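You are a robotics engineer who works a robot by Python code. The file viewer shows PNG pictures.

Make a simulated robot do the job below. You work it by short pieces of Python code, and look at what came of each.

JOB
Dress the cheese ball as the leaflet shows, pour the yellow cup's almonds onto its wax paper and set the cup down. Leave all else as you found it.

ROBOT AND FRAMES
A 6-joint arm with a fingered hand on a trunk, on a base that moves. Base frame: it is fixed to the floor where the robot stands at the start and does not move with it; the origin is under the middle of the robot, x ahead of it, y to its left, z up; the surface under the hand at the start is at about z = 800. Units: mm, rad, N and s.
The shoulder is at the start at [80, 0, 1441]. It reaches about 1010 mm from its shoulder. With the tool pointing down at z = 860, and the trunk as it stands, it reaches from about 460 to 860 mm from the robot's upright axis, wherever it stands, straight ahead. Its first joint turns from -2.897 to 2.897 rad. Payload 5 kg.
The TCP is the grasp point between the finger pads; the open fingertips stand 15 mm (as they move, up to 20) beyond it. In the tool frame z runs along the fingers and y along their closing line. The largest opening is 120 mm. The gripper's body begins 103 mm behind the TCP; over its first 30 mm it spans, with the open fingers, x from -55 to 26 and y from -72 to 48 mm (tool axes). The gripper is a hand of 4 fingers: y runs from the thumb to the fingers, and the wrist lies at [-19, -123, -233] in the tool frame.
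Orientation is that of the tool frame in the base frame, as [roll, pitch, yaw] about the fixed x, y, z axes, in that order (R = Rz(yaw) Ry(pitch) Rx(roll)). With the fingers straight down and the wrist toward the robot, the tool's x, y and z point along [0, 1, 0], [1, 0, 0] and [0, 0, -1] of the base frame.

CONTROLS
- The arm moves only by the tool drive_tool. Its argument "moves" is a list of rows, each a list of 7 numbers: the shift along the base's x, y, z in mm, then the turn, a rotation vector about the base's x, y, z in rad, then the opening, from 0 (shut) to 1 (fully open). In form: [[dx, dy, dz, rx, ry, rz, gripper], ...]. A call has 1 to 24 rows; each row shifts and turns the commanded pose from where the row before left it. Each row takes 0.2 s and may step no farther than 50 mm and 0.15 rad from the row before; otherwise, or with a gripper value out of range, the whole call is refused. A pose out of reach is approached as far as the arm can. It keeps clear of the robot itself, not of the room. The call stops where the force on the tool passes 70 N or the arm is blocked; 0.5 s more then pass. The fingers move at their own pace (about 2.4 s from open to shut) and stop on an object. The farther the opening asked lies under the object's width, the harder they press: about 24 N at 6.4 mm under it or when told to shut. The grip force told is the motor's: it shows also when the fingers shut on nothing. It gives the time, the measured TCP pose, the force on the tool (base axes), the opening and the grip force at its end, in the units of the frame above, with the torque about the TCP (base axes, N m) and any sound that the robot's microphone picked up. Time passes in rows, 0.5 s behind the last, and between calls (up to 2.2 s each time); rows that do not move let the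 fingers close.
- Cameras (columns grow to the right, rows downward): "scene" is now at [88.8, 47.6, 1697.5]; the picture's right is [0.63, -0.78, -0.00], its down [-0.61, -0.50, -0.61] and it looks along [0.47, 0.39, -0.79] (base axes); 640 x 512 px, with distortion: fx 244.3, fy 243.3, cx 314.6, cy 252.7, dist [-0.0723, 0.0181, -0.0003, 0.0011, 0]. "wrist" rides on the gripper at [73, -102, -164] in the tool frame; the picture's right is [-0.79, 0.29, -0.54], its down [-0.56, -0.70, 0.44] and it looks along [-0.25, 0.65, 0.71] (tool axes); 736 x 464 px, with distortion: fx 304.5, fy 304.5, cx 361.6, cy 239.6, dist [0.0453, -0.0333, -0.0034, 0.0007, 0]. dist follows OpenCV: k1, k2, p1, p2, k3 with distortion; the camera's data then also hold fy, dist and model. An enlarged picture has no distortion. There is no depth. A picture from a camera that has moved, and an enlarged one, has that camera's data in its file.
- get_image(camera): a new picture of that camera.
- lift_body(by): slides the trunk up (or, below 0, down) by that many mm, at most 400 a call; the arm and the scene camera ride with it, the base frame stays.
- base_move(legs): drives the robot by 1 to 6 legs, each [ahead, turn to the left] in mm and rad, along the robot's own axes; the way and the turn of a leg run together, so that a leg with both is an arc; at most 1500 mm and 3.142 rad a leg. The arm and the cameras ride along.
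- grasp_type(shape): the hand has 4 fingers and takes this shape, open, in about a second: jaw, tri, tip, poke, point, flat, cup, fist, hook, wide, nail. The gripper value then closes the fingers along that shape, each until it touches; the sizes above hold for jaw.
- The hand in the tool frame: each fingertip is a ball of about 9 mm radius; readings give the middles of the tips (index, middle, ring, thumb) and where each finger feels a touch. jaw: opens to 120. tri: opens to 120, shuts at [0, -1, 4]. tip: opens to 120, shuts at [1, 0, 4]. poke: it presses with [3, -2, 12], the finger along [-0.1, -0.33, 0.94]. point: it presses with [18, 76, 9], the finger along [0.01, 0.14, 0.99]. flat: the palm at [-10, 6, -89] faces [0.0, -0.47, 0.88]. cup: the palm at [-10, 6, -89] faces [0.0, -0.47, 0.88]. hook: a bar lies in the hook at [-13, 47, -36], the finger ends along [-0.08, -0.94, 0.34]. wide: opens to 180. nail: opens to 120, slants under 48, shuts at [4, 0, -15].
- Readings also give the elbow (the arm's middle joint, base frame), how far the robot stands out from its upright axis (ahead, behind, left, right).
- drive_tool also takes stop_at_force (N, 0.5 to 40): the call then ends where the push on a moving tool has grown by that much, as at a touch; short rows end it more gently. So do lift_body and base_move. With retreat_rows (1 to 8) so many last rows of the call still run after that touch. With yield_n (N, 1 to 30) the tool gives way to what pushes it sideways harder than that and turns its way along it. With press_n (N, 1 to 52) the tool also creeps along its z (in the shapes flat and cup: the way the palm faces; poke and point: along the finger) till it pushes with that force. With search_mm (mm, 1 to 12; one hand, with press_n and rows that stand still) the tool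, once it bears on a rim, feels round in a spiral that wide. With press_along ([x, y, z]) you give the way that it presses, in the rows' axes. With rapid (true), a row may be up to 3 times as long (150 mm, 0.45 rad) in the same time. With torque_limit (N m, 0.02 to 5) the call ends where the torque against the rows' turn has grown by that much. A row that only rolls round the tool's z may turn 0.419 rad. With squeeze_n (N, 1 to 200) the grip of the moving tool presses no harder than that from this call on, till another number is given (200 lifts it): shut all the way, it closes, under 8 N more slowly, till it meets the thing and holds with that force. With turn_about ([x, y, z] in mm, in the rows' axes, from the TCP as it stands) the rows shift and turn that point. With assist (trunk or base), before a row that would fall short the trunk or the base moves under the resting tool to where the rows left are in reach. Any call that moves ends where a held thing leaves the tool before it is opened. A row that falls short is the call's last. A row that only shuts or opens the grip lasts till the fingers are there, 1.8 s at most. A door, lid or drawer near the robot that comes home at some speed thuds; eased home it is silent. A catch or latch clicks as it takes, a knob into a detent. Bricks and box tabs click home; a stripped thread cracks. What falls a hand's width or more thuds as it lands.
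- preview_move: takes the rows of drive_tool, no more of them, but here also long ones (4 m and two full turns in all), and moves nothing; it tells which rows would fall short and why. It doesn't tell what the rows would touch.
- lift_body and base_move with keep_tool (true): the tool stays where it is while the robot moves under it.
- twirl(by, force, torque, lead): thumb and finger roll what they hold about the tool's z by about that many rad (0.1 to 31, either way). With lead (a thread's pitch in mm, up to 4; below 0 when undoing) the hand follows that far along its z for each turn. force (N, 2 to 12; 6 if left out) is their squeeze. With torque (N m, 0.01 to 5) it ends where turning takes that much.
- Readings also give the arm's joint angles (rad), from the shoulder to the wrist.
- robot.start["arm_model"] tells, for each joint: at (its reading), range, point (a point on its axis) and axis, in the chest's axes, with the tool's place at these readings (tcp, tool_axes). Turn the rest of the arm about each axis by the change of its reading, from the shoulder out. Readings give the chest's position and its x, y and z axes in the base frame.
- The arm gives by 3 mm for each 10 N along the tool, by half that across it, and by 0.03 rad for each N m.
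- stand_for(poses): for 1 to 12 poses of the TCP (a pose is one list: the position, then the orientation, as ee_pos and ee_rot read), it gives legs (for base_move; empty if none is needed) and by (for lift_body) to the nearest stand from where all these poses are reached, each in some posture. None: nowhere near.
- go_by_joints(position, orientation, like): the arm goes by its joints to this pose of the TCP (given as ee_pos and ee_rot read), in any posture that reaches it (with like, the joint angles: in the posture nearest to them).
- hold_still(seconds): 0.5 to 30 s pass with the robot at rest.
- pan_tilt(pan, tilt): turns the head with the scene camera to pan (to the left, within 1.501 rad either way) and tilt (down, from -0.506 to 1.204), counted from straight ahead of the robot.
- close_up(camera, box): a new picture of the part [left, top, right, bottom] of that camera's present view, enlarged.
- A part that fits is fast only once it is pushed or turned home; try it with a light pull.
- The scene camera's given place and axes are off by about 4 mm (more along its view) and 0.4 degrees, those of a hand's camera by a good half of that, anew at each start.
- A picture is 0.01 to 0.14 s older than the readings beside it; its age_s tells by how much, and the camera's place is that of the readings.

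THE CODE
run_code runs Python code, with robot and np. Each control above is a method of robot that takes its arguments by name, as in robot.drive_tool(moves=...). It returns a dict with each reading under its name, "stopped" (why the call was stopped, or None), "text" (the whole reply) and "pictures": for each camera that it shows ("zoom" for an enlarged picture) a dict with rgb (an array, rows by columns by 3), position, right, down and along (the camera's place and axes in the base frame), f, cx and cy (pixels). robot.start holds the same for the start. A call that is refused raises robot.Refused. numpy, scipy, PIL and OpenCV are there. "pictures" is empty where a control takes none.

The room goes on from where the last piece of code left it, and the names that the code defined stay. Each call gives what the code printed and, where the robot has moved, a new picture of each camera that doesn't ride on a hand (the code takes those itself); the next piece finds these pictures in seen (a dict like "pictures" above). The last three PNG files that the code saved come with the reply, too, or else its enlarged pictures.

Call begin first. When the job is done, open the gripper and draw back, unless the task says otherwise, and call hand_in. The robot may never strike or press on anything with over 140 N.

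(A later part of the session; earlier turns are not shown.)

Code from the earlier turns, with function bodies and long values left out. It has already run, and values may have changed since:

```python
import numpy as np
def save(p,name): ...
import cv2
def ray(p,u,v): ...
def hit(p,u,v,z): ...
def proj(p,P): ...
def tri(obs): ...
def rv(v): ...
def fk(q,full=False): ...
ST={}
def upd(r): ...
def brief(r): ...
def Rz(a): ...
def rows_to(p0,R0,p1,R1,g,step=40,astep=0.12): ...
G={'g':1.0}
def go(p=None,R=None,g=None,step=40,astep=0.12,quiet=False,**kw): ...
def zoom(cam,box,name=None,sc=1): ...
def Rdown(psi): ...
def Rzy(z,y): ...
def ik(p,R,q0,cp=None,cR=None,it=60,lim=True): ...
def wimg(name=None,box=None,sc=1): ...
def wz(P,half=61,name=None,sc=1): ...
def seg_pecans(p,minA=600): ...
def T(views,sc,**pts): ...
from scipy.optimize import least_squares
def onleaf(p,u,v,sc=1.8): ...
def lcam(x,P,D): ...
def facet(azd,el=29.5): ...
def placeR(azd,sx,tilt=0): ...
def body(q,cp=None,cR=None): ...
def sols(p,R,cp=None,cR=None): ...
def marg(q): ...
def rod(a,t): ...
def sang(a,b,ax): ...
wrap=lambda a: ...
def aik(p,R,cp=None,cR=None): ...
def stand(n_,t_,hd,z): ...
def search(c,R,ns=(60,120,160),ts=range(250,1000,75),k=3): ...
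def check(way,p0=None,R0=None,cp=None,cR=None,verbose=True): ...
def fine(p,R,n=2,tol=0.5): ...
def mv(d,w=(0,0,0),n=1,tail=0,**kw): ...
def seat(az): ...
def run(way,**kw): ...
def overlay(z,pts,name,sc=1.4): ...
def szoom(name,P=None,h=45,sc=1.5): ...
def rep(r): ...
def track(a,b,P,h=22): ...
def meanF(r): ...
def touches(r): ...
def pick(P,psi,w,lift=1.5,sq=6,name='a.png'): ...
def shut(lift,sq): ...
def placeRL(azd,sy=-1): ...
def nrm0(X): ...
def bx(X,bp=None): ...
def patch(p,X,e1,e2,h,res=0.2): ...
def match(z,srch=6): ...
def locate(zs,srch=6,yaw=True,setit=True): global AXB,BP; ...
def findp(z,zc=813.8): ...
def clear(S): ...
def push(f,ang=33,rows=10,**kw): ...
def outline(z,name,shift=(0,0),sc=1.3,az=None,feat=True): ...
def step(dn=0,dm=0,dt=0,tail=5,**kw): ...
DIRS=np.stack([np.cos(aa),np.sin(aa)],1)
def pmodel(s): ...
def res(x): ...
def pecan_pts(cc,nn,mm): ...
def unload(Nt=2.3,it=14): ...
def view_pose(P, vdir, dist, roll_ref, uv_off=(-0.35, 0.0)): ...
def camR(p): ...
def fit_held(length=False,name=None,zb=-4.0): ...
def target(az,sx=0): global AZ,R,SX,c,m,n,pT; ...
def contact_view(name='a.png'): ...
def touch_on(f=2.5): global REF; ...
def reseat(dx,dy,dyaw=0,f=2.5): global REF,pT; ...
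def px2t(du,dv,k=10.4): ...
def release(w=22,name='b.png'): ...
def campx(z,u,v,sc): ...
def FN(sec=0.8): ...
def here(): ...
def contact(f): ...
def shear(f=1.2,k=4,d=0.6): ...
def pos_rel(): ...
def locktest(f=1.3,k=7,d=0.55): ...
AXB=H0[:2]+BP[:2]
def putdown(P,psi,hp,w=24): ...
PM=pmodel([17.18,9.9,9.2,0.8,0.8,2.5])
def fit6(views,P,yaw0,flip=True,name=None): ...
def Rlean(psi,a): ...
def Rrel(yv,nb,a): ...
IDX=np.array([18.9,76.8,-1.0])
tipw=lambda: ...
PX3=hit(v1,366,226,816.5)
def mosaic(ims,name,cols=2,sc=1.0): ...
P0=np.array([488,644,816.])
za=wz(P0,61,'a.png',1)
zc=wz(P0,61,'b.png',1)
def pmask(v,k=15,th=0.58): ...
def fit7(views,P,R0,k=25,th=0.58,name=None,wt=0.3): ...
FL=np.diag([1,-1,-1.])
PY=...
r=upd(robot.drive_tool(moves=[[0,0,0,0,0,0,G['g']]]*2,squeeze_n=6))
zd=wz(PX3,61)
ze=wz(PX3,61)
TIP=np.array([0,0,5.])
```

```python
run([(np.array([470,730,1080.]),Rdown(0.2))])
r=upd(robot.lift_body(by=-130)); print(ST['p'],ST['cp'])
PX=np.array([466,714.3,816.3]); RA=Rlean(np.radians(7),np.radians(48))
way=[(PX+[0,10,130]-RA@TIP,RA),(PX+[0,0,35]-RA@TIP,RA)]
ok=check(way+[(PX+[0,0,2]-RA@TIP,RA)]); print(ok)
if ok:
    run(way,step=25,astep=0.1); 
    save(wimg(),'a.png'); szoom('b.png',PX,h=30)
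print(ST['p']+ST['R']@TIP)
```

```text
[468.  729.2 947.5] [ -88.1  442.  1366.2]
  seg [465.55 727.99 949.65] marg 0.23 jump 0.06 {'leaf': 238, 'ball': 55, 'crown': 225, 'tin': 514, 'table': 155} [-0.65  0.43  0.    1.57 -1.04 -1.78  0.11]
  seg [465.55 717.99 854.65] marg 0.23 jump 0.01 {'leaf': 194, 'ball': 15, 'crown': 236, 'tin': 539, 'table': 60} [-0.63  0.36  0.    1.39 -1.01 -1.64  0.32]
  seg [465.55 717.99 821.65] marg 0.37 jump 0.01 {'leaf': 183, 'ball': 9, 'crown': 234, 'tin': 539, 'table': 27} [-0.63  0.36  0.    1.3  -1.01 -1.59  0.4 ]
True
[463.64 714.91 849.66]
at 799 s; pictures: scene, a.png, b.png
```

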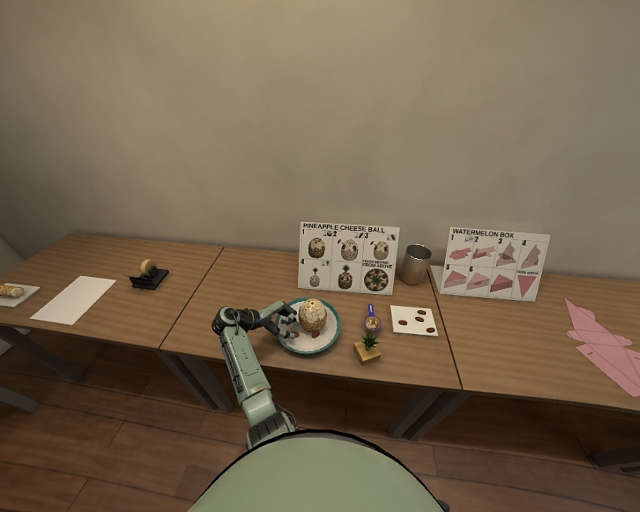

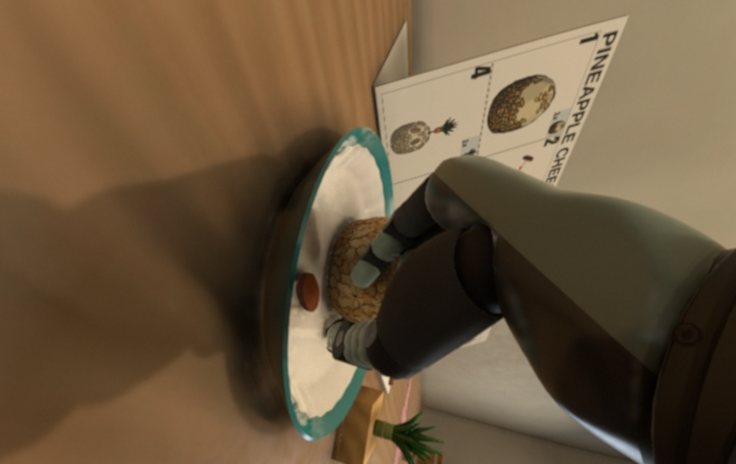

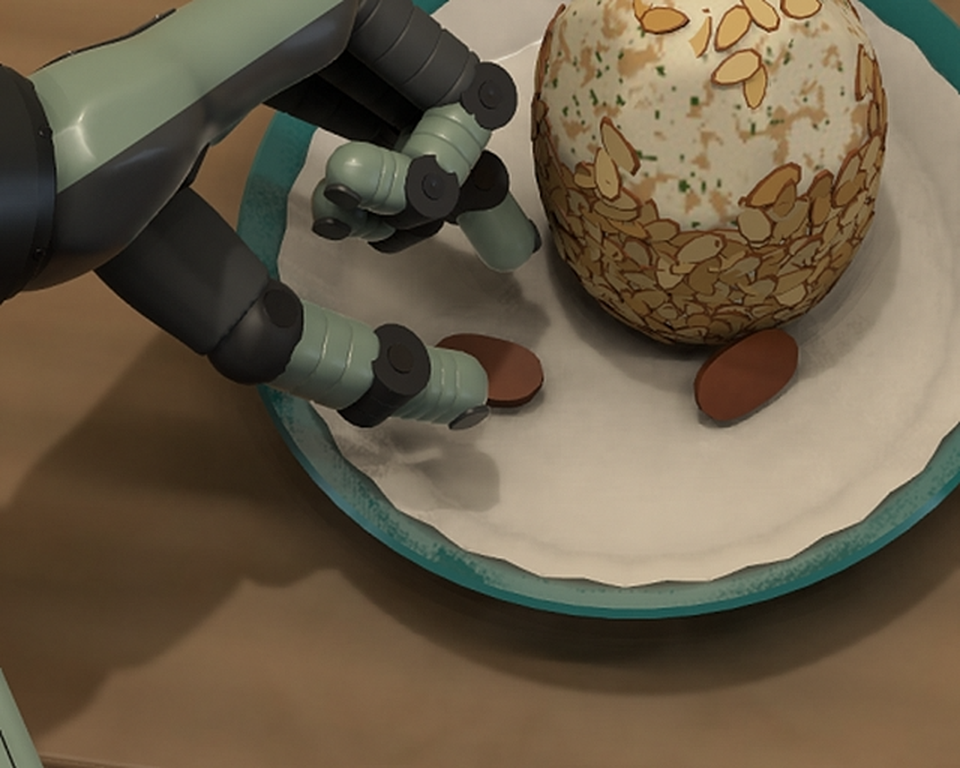

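```python
tp=lambda: ST['p']+ST['R']@TIP
G['g']=27/120
d=PX+[0,0,12]-tp(); r=mv(d,n=4,tail=2,stop_at_force=3); print(tp(),r['stopped'],r['opening'],touches(r),r['fingertips'])
a1=wz(PX,61); s1=szoom(None,PX,h=20)
d=PX-tp(); d[2]=-5; r=mv(d,n=3,tail=2,stop_at_force=3); print(tp(),r['stopped'],r['opening'],touches(r))
for k in range(3):
    upd(robot.drive_tool(moves=[[0,0,0,0,0,0,G['g']]]*8,press_n=1.5,press_along=[0,0,-1])); r=upd(robot.hold_still(seconds=0.6))
    print(tp(),meanF(r),touches(r))
    if meanF(r)[2]>0.9: break
a2=wz(PX,61); s2=szoom(None,PX,h=20)
mosaic([a1,s1,a2,s2],'a.png',2,0.9)
```

```text
[466.76 713.61 829.96] None 29.0 [] [[0.6, 22.4, 5.3], [-11.6, -4.8, -56.4], [-33.1, -7.6, -66.2], [0.4, -22.6, 3.4]]
[467.56 714.11 825.66] None 29.0 []
[467.46 714.51 819.66] [-0.03 -0.81 -0.05] []
[465.96 715.01 819.36] [-0.28  0.11  2.57] ['touch: [[4.7, 25.3, 15.7], -, -, -]']
at 807 s; pictures: scene, a.png
```

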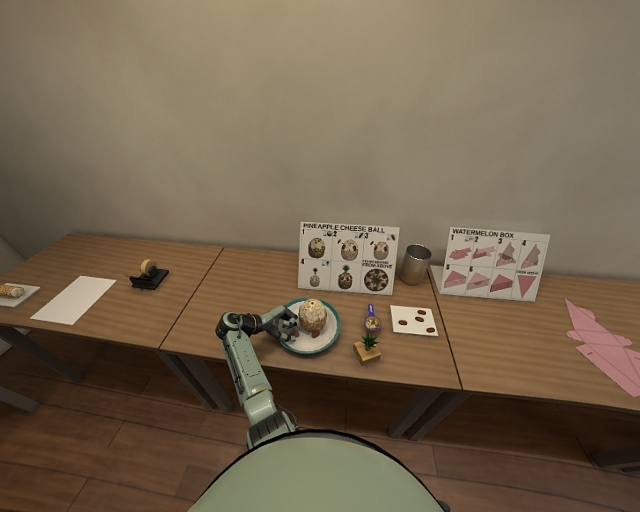

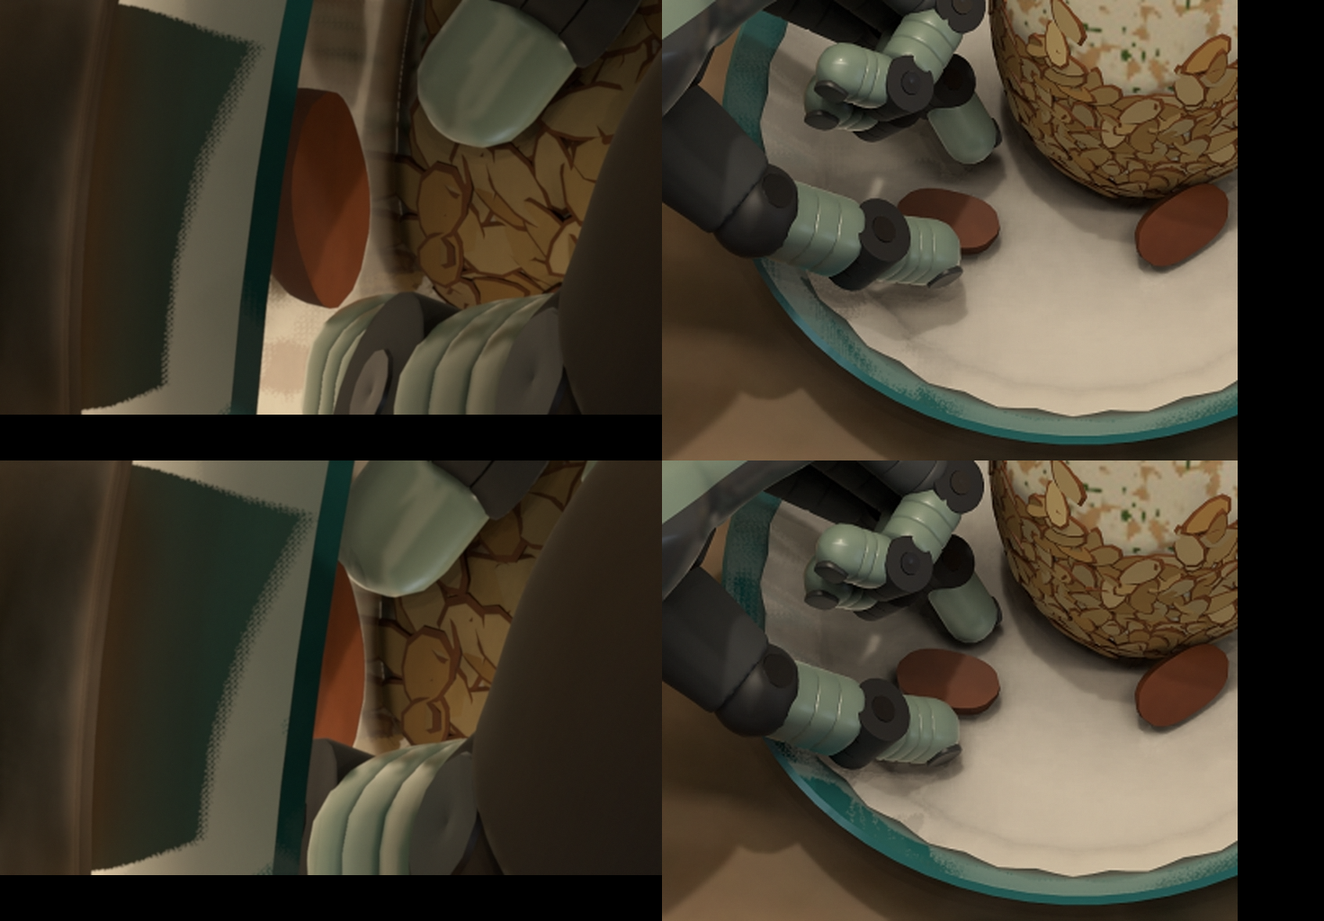

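```python
r=mv([0,0,0.8],tail=2); print(tp(),meanF(r))
G['g']=0; r=upd(robot.drive_tool(moves=[[0,0,0,0,0,0,0]]*6,squeeze_n=4)); print(tp(),meanF(r),r['opening'],r['grip_force'],touches(r),r['fingertips'])
s1=szoom(None,PX,h=20)
r=mv([0,0,24],n=6,tail=2); print(tp(),r['stopped'],r['opening'],r['grip_force'],touches(r),r['fingertips'])
a2=wz(tp(),61); s2=szoom(None,PX,h=20)
mosaic([s1,s2,a2],'a.png',2,0.9)
```

```text
[467.76 715.21 819.56] [-0.12  0.06 -0.07]
[467.76 715.31 819.76] [-0.22  0.42  0.33] 13.7 3.9 ['touch: [[2.8, 9.8, 6.1], -, -, [2.2, -9.6, 6.5]]'] [[2.8, 17.0, 4.8], [-10.8, -3.2, -65.7], [-33.1, -6.6, -74.8], [0.1, -16.1, 3.7]]
[466.66 714.51 843.36] None 15.3 3.6 ['touch: [[3.2, 10.6, 6.1], -, -, [3.8, -7.7, 6.1]]'] [[2.1, 18.1, 4.9], [-10.8, -3.2, -65.7], [-33.1, -6.6, -74.8], [1.5, -15.6, 3.4]]
at 812 s; pictures: scene, a.png
```

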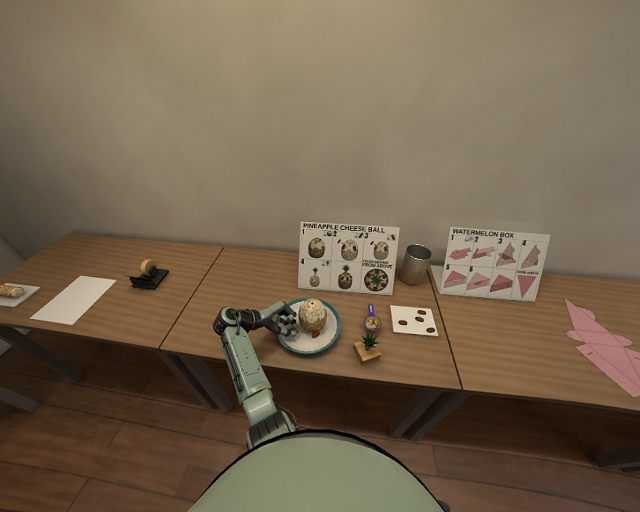

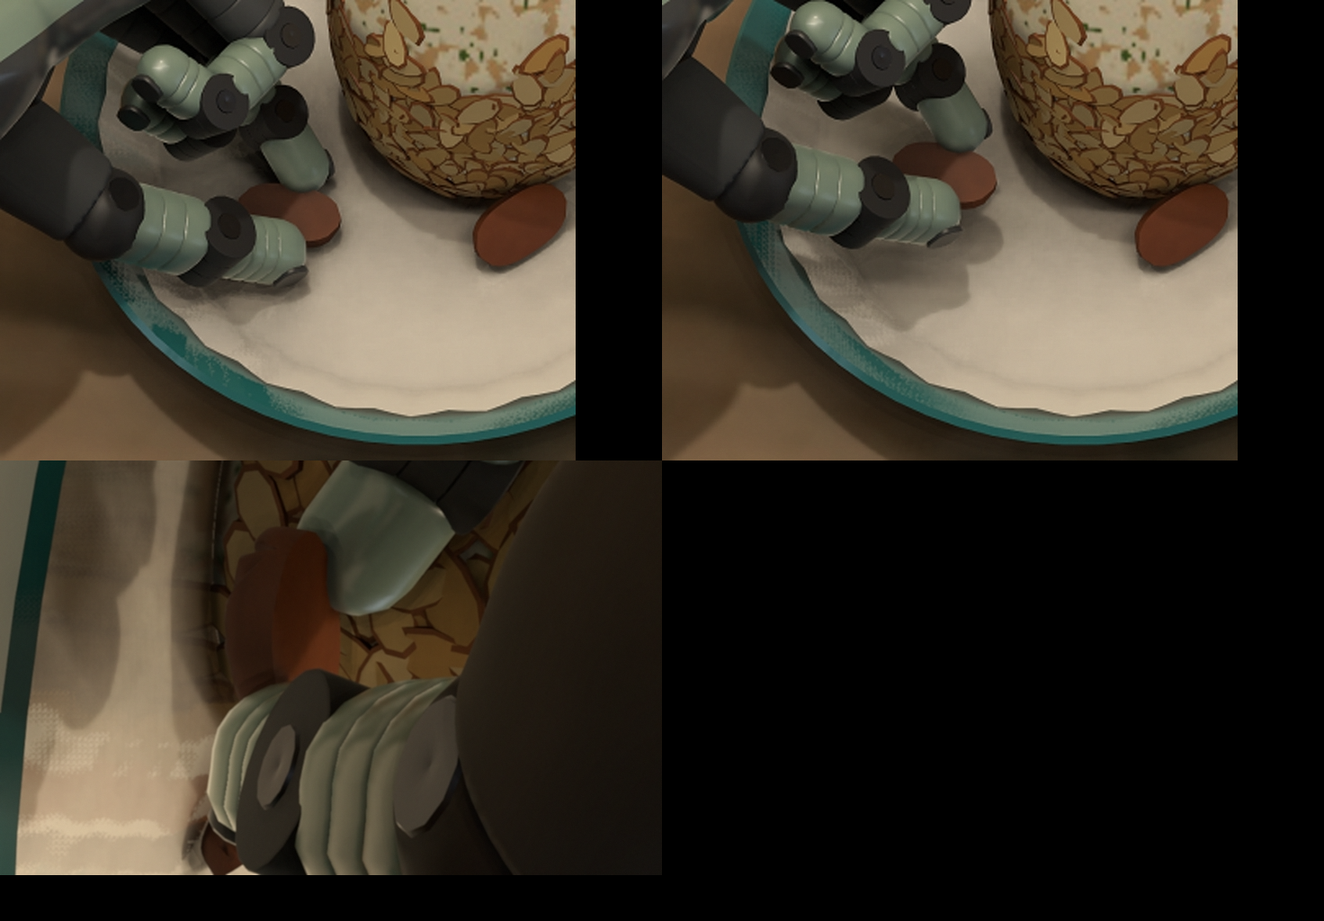

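```python
RB=Rlean(-0.3,np.radians(-54)); PB=np.array([708,345,812.])
way=[(np.array([455,730,1030.]),RA),(np.array([560,540,1050.]),Rdown(0)),(np.array([670,380,1000.]),Rlean(-0.2,np.radians(-30))),(PB+[0,0,110]-RB@TIP,RB),(PB+[0,0,45]-RB@TIP,RB)]
ok=check(way+[(PB+[0,0,12]-RB@TIP,RB)]); print(ok)
if ok:
    print(run(way,step=25,astep=0.08)); r=ST['r']; print(tp(),r['opening'],touches(r))
    a=wz(tp(),61); s=szoom(None,tp(),h=30); mosaic([a,s],'a.png',2,1); save(wimg(),'b.png')
```

```text
seg [ 455.  730. 1030.] marg 0.12 jump 0.03 {'leaf': 191, 'ball': 13, 'crown': 236, 'tin': 539, 'table': 52} [-0.66  0.5   0.    1.72 -1.1  -1.89 -0.07]
  seg [ 560.  540. 1050.] marg 0.1 jump 0.08 {'leaf': 256, 'ball': 130, 'crown': 166, 'tin': 370, 'table': 216} [ 0.11  0.49  0.    2.05 -0.08 -1.89  0.08]
  seg [ 670.  380. 1000.] marg 0.11 jump 0.05 {'leaf': 181, 'ball': 172, 'crown': 134, 'tin': 205, 'table': 211} [ 0.58  0.58  0.    1.54  0.5  -1.47  0.16]
  seg [706.8  341.14 924.94] marg 0.53 jump 0.05 {'leaf': 150, 'ball': 272, 'crown': 147, 'tin': 144, 'table': 110} [ 0.71  0.61  0.    1.05  0.97 -1.12 -0.03]
  seg [706.8  341.14 859.94] marg 0.77 jump 0.02 {'leaf': 124, 'ball': 291, 'crown': 142, 'tin': 136, 'table': 46} [ 0.71  0.64  0.    0.8   1.07 -1.   -0.24]
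  seg [706.8  341.14 826.94] marg 0.57 jump 0.02 {'leaf': 112, 'ball': 291, 'crown': 142, 'tin': 136, 'table': 13} [ 0.71  0.69  0.    0.6   1.16 -0.94 -0.4 ]
True
t 813.3 stop stopped in row 6: the held thing left the tool; the commanded pose is now the measured one pos [459.4, 722.2, 934.0] rot [-3.141, 0.832, 1.697] F [-0.1, -0.2, -0.3] open 4.6 gf 0.0 q [-0.648, 0.398, 0.0, 1.585, -1.031, -1.763, 0.134]
    joints allow a turn about the tool's z of: [0.873, -1.047]
    stopped in row 6: the held thing left the tool; the commanded pose is now the measured one
False
[459.86 718.53 930.63] 4.6 []
at 813 s; pictures: scene, a.png, b.png
```

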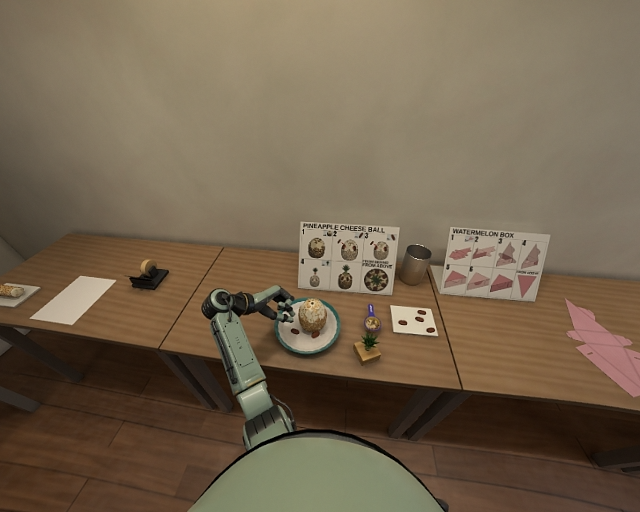

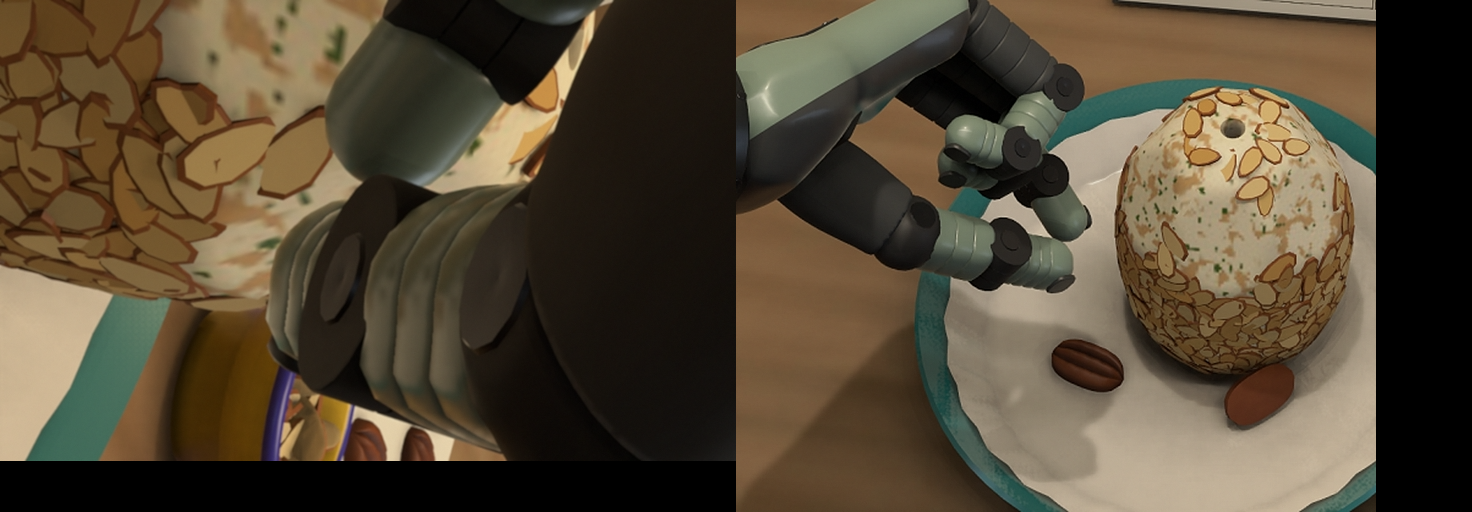

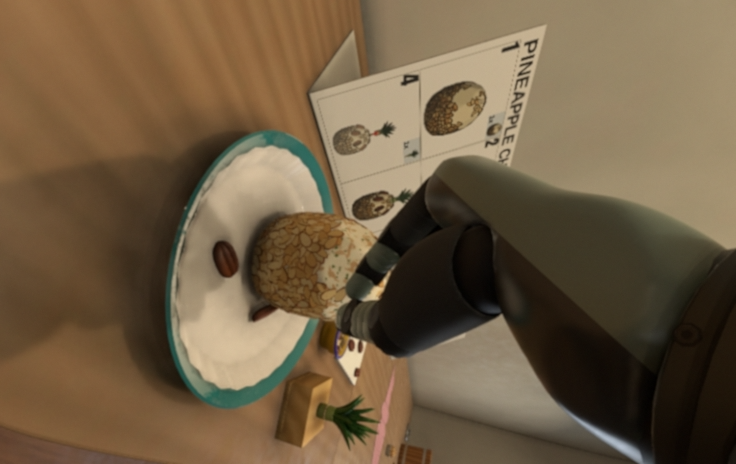

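```python
run([(np.array([450,730,1000.]),Rlean(np.radians(7),np.radians(20))),(np.array([470,680,1020.]),Rdown(0.2))],step=30)
r=upd(robot.grasp_type(shape='point')); G['g']=1.0; print(r['fingertips'],r['opening'])
zx=wz(np.array([475,708,810.]),61); zy=wz(PY,61); zs=szoom(None,np.array([475,680,810.]),h=20)
PX,RX=fit7([zx],np.array([475,708,807.]),Rz(1.45),th=0.66,k=15,name='a.png',wt=30)
findp(zx,808.8)
PCc=np.array([521,686.])
for az in range(100,260,15):
    e=np.array([np.cos(np.radians(az)),np.sin(np.radians(az))])
    d=max(dd for dd in range(50,110) if np.linalg.norm(AXB+dd*e-PCc)<=65)
    P=np.r_[AXB+d*e,807]; out=[]
    for sgn in (1,-1):
        psi=np.radians(az-90 if sgn==1 else az-270)
        for a in range(0,45,5):
            Rr=Rlean(psi,np.radians(a*sgn)); s=aik(P-Rr@np.array([3.6,0,-4.]),Rr)
            if s and marg(s[0])>0.03 and s[0][1]>-0.25 and clear(body(s[0]))['ball']>3: out.append((sgn,int(np.degrees(psi)),a,s[0].round(1))); break
    print(az,d,P[:2].round(),out)
```

```text
[[18.3, 76.5, 0.4], [-13.3, -10.2, -62.1], [-32.7, -12.5, -70.7], [23.9, 39.7, -32.0]] 0.0
base centre [475.87 720.27 822.43] long [ 0.22  0.91 -0.34] dome dir [0.35 0.26 0.9 ] rms 0.61 [ 0. -0.] lowest z 815.7
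(array([492.07, 640.92, 808.8 ]), 64.69066619873047) [18.9 32.3]
(array([481.49, 720.24, 808.8 ]), 176.015380859375) [21.2 35.6]
100 81 [525. 750.] [(1, 10, 25, array([-0.5,  0.4,  0. ,  1.4, -0.7, -1.4,  0.4]))]
115 85 [503. 747.] [(1, 25, 25, array([-0.4,  0.3,  0. ,  1.6, -0.5, -1.2,  0.1]))]
130 88 [482. 738.] [(1, 40, 20, array([-0.3,  0.1,  0. ,  1.7, -0.2, -1.2, -0.2]))]
145 88 [467. 721.] [(1, 55, 20, array([-0.2,  0.1,  0. ,  1.8,  0. , -1.2, -0.6]))]
160 86 [458. 700.] [(1, 70, 25, array([-0.2,  0. ,  0. ,  1.8,  0.2, -1.1, -1. ])), (-1, -110, 35, array([-0.6,  0.4,  0. ,  1.1, -0.8, -2. ,  2.8]))]
175 82 [457. 678.] [(1, 85, 25, array([-0. ,  0. ,  0. ,  1.8,  0.5, -1.3, -1.4])), (-1, -95, 20, array([-0.5,  0.3,  0. ,  1.4, -0.7, -2. ,  2.3]))]
190 77 [463. 657.] [(1, 100, 30, array([ 0.1,  0.1,  0. ,  1.8,  0.7, -1.4, -1.7])), (-1, -80, 5, array([-0.4,  0.3,  0. ,  1.4, -0.7, -2. ,  1.9]))]
205 70 [475. 641.] [(1, 115, 35, array([ 0.2,  0.1,  0. ,  1.7,  0.8, -1.5, -2.1])), (-1, -65, 5, array([-0.4,  0.3,  0. ,  1.6, -0.7, -1.8,  1.6]))]
220 64 [490. 629.] [(1, 130, 40, array([ 0.3,  0.3,  0. ,  1.5,  0.9, -1.7, -2.4])), (-1, -50, 10, array([-0.3,  0.1,  0. ,  1.7, -0.6, -1.6,  1.4]))]
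235 58 [506. 623.] [(1, 145, 40, array([ 0.3,  0.4,  0. ,  1.2,  0.9, -1.8, -2.6])), (-1, -35, 15, array([-0.2,  0.1,  0. ,  1.8, -0.4, -1.3,  1.1]))]
250 52 [521. 622.] [(-1, -20, 20, array([-0. ,  0.1,  0. ,  1.8, -0.1, -1.1,  0.8]))]
at 817 s; pictures: scene, a.png
```

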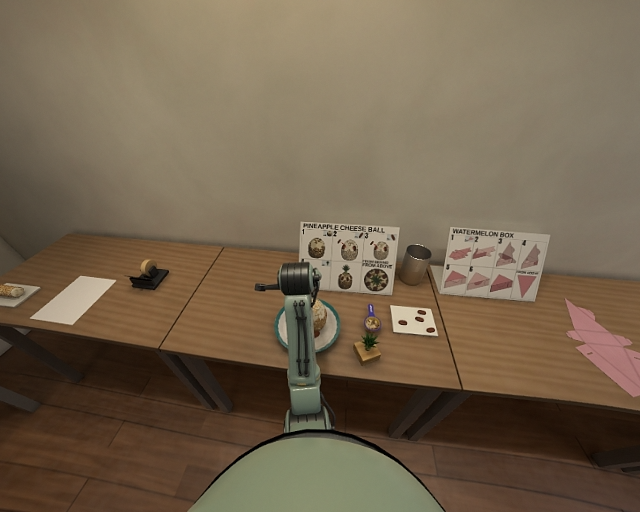

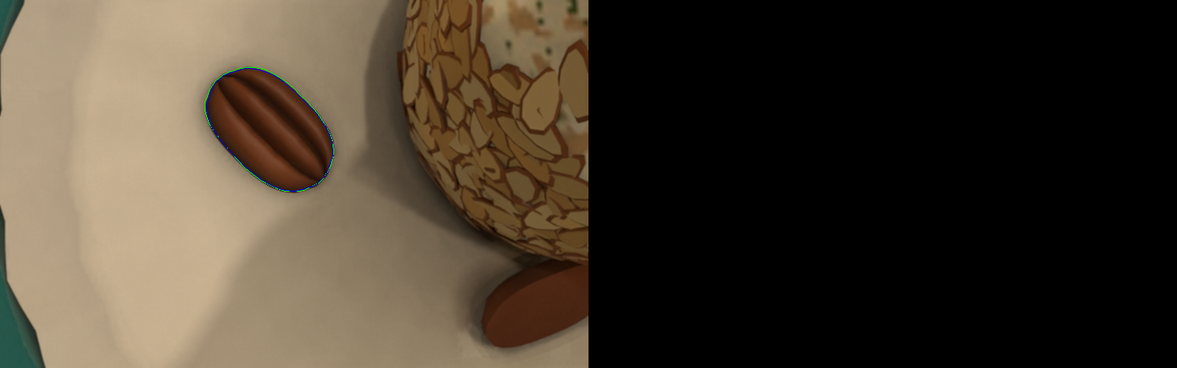

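```python
PX=np.array([481.5,720.2,807.])
def plate_z(P):
    r=np.hypot(P[...,0]-521,P[...,1]-686); return np.where(r>127,800,np.clip(807+(r-82)*0.81,807,831))
def ball_d(P):
    r=np.hypot(P[...,0]-AXB[0],P[...,1]-AXB[1]); z=P[...,2]
    prof=np.array([(0,807),(22,807),(33,816),(41,827),(47,842),(50,860),(49,880),(45.5,894),(38.3,906.5),(28,923),(15,932),(0,933)])
    pr=np.concatenate([np.linspace(prof[i],prof[i+1],12) for i in range(len(prof)-1)])
    d=np.hypot(r[...,None]-pr[:,0],z[...,None]-pr[:,1]).min(-1); ins=(r<np.interp(z,prof[1:,1],prof[1:,0],left=0,right=0))
    return np.where(ins,-d,d)
HPT=np.array([(18.9,76.8,-1,9),(18.5,74,-20,10.5),(18,70,-45,11.5),(17,65,-70,12),(15,55,-95,16),(24,40,-32,10),(22,15,-40,12),(15,-15,-55,14),(5,-40,-85,22),(-12,42,-24,11),(-35,40,-28,11),(-12,12,-26,11),(-35,10,-32,11),(-12,40,-60,13),(-38,38,-65,13),(73,-102,-164,25)])
def hclear(tip,Rr,H=HPT,t0=None):
    t0=H[0,:3] if t0 is None else t0
    P=tip+(H[:,:3]-t0)@Rr.T
    off=np.array([(0,0)]+[(np.cos(a)*k,np.sin(a)*k) for a in np.arange(0,6.28,0.785) for k in (0.4,0.7,0.95)])
    Q=P[:,None,:].repeat(len(off),1); Q[...,:2]+=off*H[:,3,None,None]; Q[...,2]-=np.sqrt(1-(off**2).sum(1))*H[:,3,None]
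    pz=(Q[...,2]-plate_z(Q)).min(1)
    return (ball_d(P)-H[:,3]).min().round(1),pz[1:].min().round(1),pz[0].round(1)
for psi in (50,65,80,95):
    for a in (25,35,45):
        Rr=Rlean(np.radians(psi),np.radians(a)); o=[]
        for tip in ([516,621.5,819],[488,641,819],[478,671,822],[452,640,826]):
            tip=np.array(tip,float); s=aik(tip-Rr@IDX,Rr)
            o.append((*map(float,hclear(tip,Rr)),(round(marg(s[0]),2),round(float(s[0][1]),2),clear(body(s[0]))['crown']) if s else None))
        print(psi,a,o)
```

```text
50 25 [(-2.4, 10.0, 3.0, (0.59, -0.04, 30)), (7.7, 10.0, 3.0, (0.52, -0.1, 62)), (11.2, 14.0, 6.0, (0.51, -0.1, 92)), (38.8, 10.9, 6.8, (0.42, -0.18, 86))]
50 35 [(-1.0, 6.2, 3.0, (0.56, -0.11, 37)), (9.4, 6.2, 3.0, (0.51, -0.16, 69)), (11.3, 9.2, 6.0, (0.5, -0.16, 99)), (38.8, 7.5, 6.8, (0.41, -0.24, 93))]
50 45 [(0.4, 1.4, 3.0, (0.57, -0.17, 43)), (10.5, 1.4, 3.0, (0.52, -0.21, 75)), (11.3, 4.4, 6.0, (0.52, -0.2, 105)), (38.8, 3.3, 6.8, (0.44, -0.3, 100))]
65 25 [(1.2, 10.0, 3.0, (0.67, 0.04, 2)), (8.9, 10.0, 3.0, (0.6, -0.03, 32)), (4.0, 14.0, 6.0, (0.57, -0.04, 63)), (38.8, 10.9, 6.8, (0.49, -0.11, 54))]
65 35 [(2.2, 6.2, 3.0, (0.61, -0.05, 7)), (10.5, 6.2, 3.0, (0.55, -0.12, 38)), (7.2, 10.2, 6.0, (0.53, -0.13, 68)), (38.8, 7.5, 6.8, (0.45, -0.2, 61))]
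65 45 [(3.5, 1.4, 3.0, (0.59, -0.14, 12)), (10.5, 1.4, 3.0, (0.54, -0.2, 43)), (11.3, 4.4, 6.0, (0.52, -0.2, 74)), (38.8, 4.1, 6.8, (0.44, -0.29, 67))]
80 25 [(2.8, 9.3, 3.0, (0.58, 0.14, -14)), (9.8, 10.0, 3.0, (0.59, 0.08, 11)), (-8.6, 16.9, 6.0, (0.62, 0.06, 42)), (32.0, 10.9, 6.8, (0.56, -0.01, 26))]
80 35 [(4.4, 5.4, 3.0, (0.72, 0.05, -10)), (10.5, 6.2, 3.0, (0.65, -0.02, 14)), (-3.9, 10.8, 6.0, (0.62, -0.04, 46)), (36.6, 7.5, 6.8, (0.54, -0.11, 31))]
80 45 [(6.2, 0.8, 3.0, (0.68, -0.05, -7)), (10.5, 1.4, 3.0, (0.61, -0.12, 17)), (2.2, 5.4, 6.0, (0.59, -0.13, 49)), (38.8, 4.1, 6.8, (0.51, -0.2, 36))]
95 25 [(4.1, 7.0, 3.0, (0.45, 0.27, -14)), (3.0, 10.0, 3.0, (0.45, 0.2, -2)), (-21.9, 21.8, 6.0, (0.47, 0.18, 28)), (18.5, 10.9, 6.8, (0.41, 0.12, 8))]
95 35 [(6.3, 2.9, 3.0, (0.57, 0.17, -21)), (6.0, 6.2, 3.0, (0.59, 0.1, -2)), (-15.9, 14.9, 6.0, (0.62, 0.08, 29)), (24.8, 7.5, 6.8, (0.55, 0.02, 12))]
95 45 [(6.3, -2.2, 3.0, (0.72, 0.08, -25)), (10.3, 1.4, 3.0, (0.74, 0.01, 0)), (-8.1, 7.8, 6.0, (0.71, -0.02, 31)), (32.1, 3.3, 6.8, (0.63, -0.07, 14))]
at 817 s; pictures: none, as the robot has not moved
```

```python
RP=Rlean(np.radians(60),np.radians(28)); t0=np.array([517,619,820.]); ax=-RP[:,2]
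way=[(t0+ax*60+[-10,-10,100]-RP@IDX,RP),(t0+ax*50+[0,-8,0]-RP@IDX,RP),(t0+ax*15+[0,-4,0]-RP@IDX,RP)]
ok=check(way); print(ok,[hclear(w_[0]+RP@IDX,RP) for w_ in way],hclear(t0,RP))
if ok:
    run(way[:2],step=30,astep=0.1); run(way[2:],step=8,stop_at_force=2)
    print(tipw()); a=wz(PY,70); s=szoom(None,PY,h=25); mosaic([a,s],'a.png',2,1)
```

```text
seg [459.06 547.99 980.97] marg 0.11 jump 0.08 {'leaf': 290, 'ball': 106, 'crown': 101, 'tin': 480, 'table': 193} [ 0.16  0.09  0.    2.33  0.29 -1.67 -0.99]
  seg [473.13 547.65 872.14] marg 0.24 jump 0.02 {'leaf': 263, 'ball': 30, 'crown': 27, 'tin': 450, 'table': 85} [ 0.16 -0.03  0.    2.1   0.3  -1.33 -1.09]
  seg [487.36 543.43 841.23] marg 0.47 jump 0.01 {'leaf': 237, 'ball': 16, 'crown': 12, 'tin': 434, 'table': 54} [ 0.18 -0.02  0.    1.99  0.31 -1.25 -1.14]
True [(np.float64(58.6), np.float64(157.0), np.float64(157.0)), (np.float64(4.9), np.float64(51.5), np.float64(48.1)), (np.float64(3.1), np.float64(23.2), np.float64(17.2))] (np.float64(1.9), np.float64(10.0), np.float64(4.0))
[514.68 617.48 831.41]
at 823 s; pictures: scene, a.png
```

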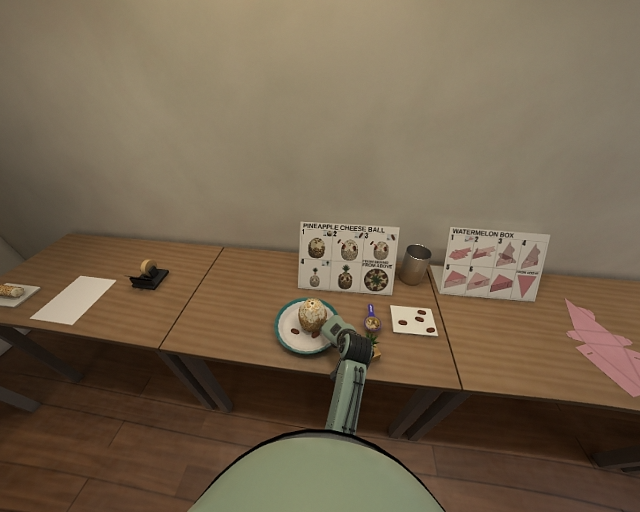

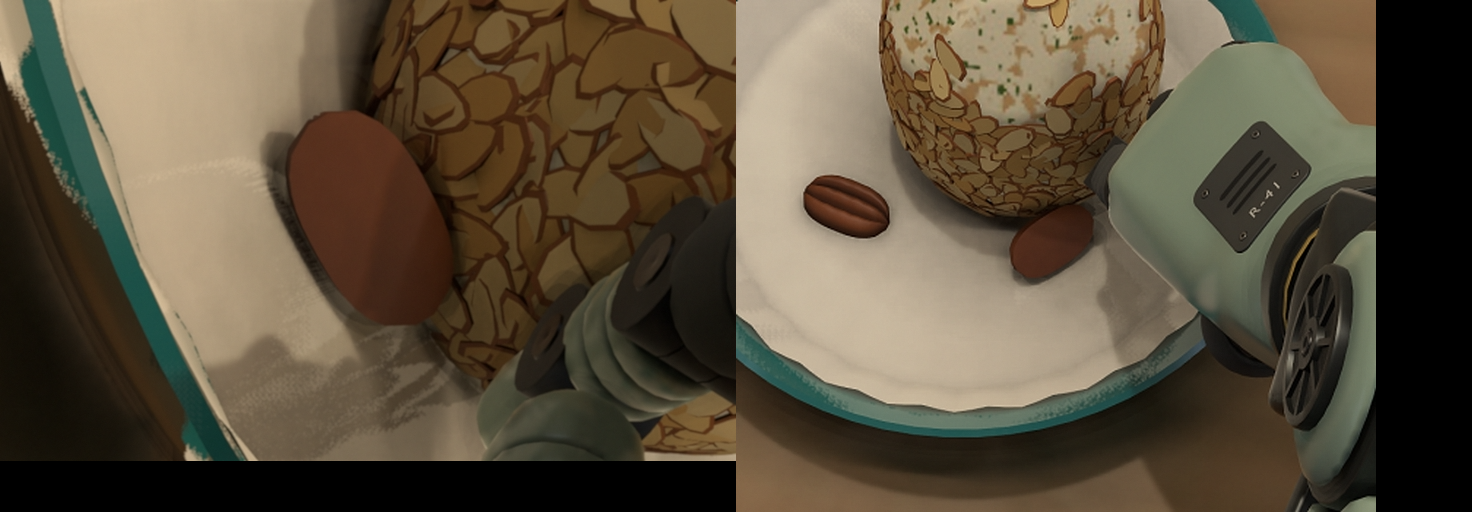

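```python
r=mv(np.array([517,622,819.])-tipw(),n=4,tail=2,stop_at_force=1.5); print(tipw(),r['stopped'],touches(r))
u=np.array([-0.82,0.57,0]); ims=[wz(PY,70)]; t0=np.array([517,622.3,818.5])
for k in range(1,4):
    r=mv(t0+u*(7*k)-tipw(),n=3,tail=2,stop_at_force=1.5); print(tipw(),r['stopped'],touches(r),meanF(r))
    ims.append(wz(PY+u*5*k,70))
mosaic(ims,'a.png',2,0.8); s=szoom('b.png',PY,h=25,sc=1)
```

```text
[513.69 622.69 821.58] stopped in row 5: the force on the tool changed by as much as was asked; the commanded pose now lies on the row's line, as far along as the tool got ['touch: [[15.0, 81.0, -20.1], -, -, -]']
[512.42 622.22 821.18] stopped in row 3: the force on the tool changed by as much as was asked; the commanded pose now lies on the row's line, as far along as the tool got ['touch: [[15.2, 82.3, -21.2], -, -, [25.6, 11.8, -23.7]]'] [-0.4 -2.1  0.5]
[513.56 623.29 821.45] stopped in row 2: the force on the tool changed by as much as was asked; the commanded pose now lies on the row's line, as far along as the tool got ['touch: [[14.0, 81.6, -19.9], -, -, [25.8, 12.4, -23.1]]'] [-1.2 -1.9 -0.5]
[511.39 624.81 821.35] stopped in row 2: the force on the tool changed by as much as was asked; the commanded pose now lies on the row's line, as far along as the tool got ['touch: [[15.0, 82.5, -20.5], -, -, [26.0, 11.1, -24.0]]'] [-1.  -1.3 -0.4]
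at 828 s; pictures: scene, a.png, b.png
```

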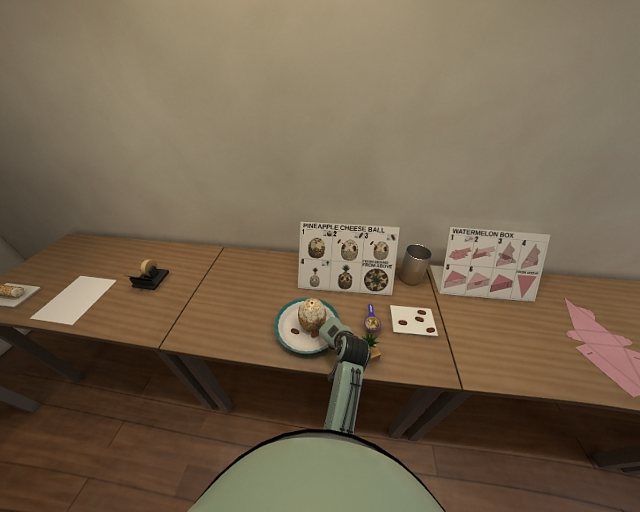

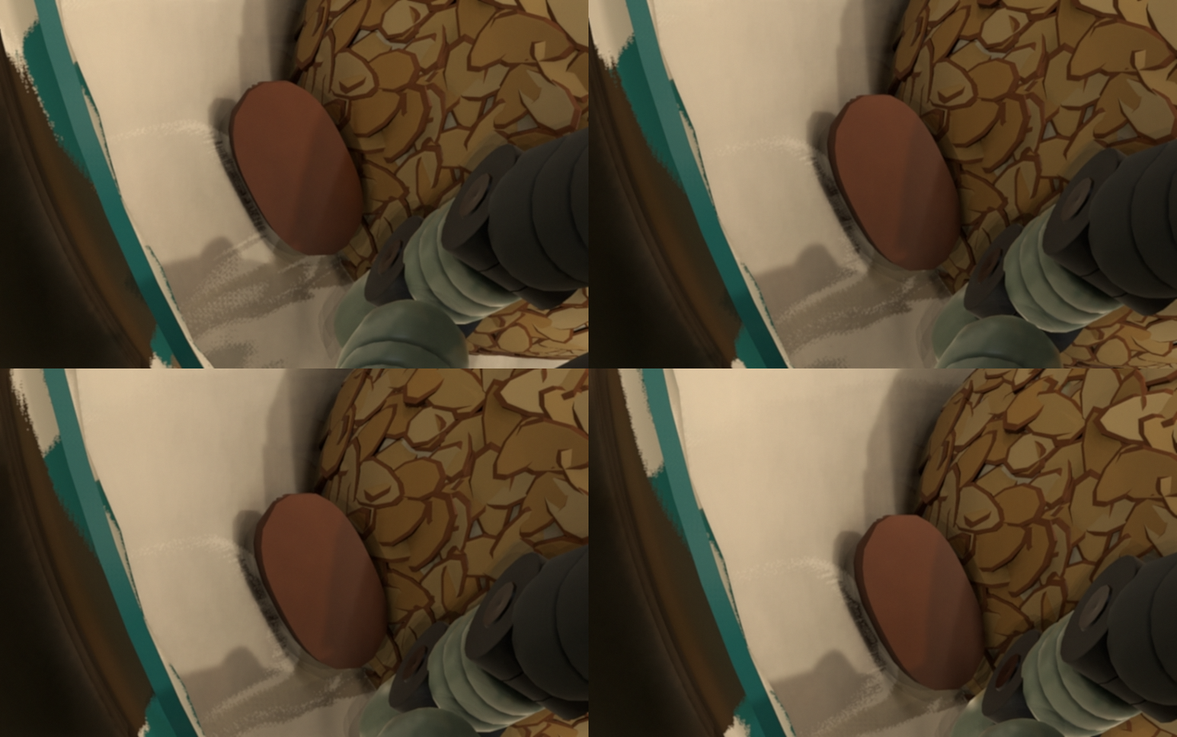

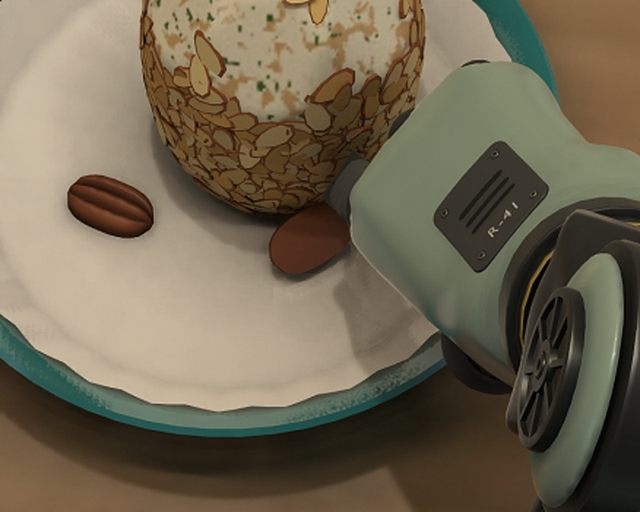

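```python
r=mv([-1.2,-1.6,1.5],tail=2); print(tipw(),touches(r),meanF(r))
ims=[]
for k in range(1,5):
    r=mv(u*6+[-0.5,-0.5,0],n=3,tail=2,stop_at_force=1.5); print(tipw(),r['stopped'],touches(r),meanF(r))
    ims.append(wz(PY+u*5*k,70))
    if r['stopped']: break
mosaic(ims,'a.png',2,0.8); s=szoom('b.png',PY,h=25,sc=1)
```

```text
[510.34 623.07 823.35] [] [ 0.06 -0.08  0.01]
[504.14 624.97 822.95] None [] [0.08 0.1  0.22]
[500.94 628.37 822.75] None [] [-0.25  0.03 -0.03]
[494.54 631.47 822.65] None [] [ 0.54 -0.11 -0.14]
[488.54 635.47 822.75] None [] [ 0.15  0.17 -0.2 ]
at 833 s; pictures: scene, a.png, b.png
```

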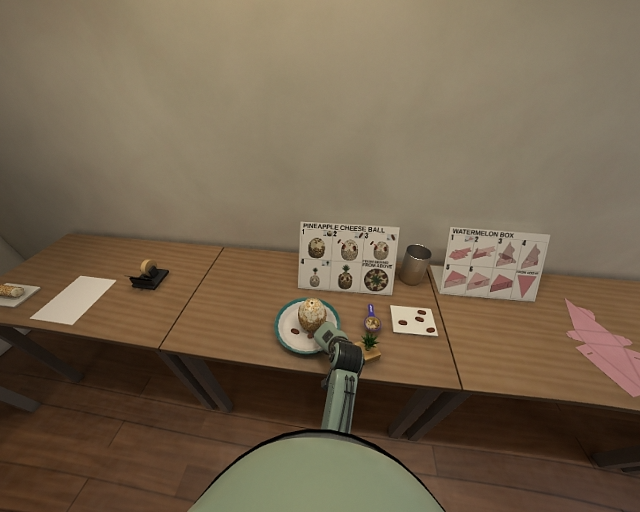

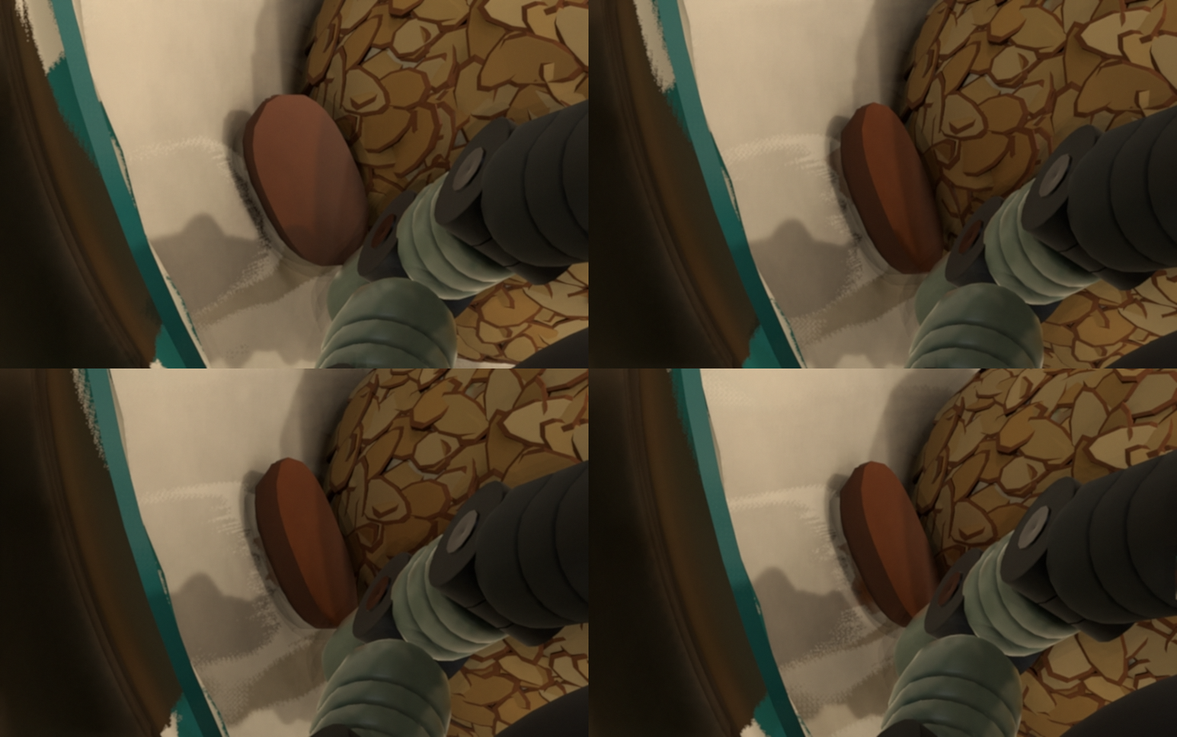

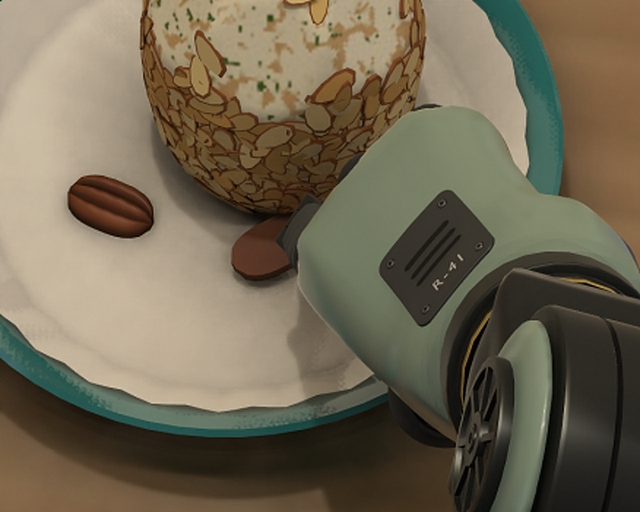

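```python
mv([2,-4,3],n=2); mv([-12,-8,35],n=3); 
P0=np.array([478,655,816.]); za=wz(P0,61)
run([(np.array([440,580,960.]),Rlean(0.7,0.3)),(np.array([450,650,1000.]),Rdown(0.2))],step=30)
zc=wz(P0,61); zs=szoom(None,P0,h=20)
PY,RY=fit7([za,zc],P0,Rz(-0.7)@FL,th=0.62,name='a.png'); findp(zc,816.3)
zt=wz(np.r_[AXB,900.],110,'c.png',1); locate([zt])
```

```text
base centre [486.72 654.68 801.97] long [ 0.43 -0.13 -0.89] dome dir [0.7  0.68 0.24] rms 21.08 [-37.27  10.49  24.74  -6.02] lowest z 785.8
ball [ 25.42 -12.61] yaw deg 1.2 n 17 ['A', 'B', 'C', 'D', 'E', 'F', 'G', 'J', 'K', 'L', 'M1', 'M2', 'M6', 'M7', 'M9', 'M10', 'M14'] med res 0.08
at 838 s; pictures: scene, a.png, c.png
```

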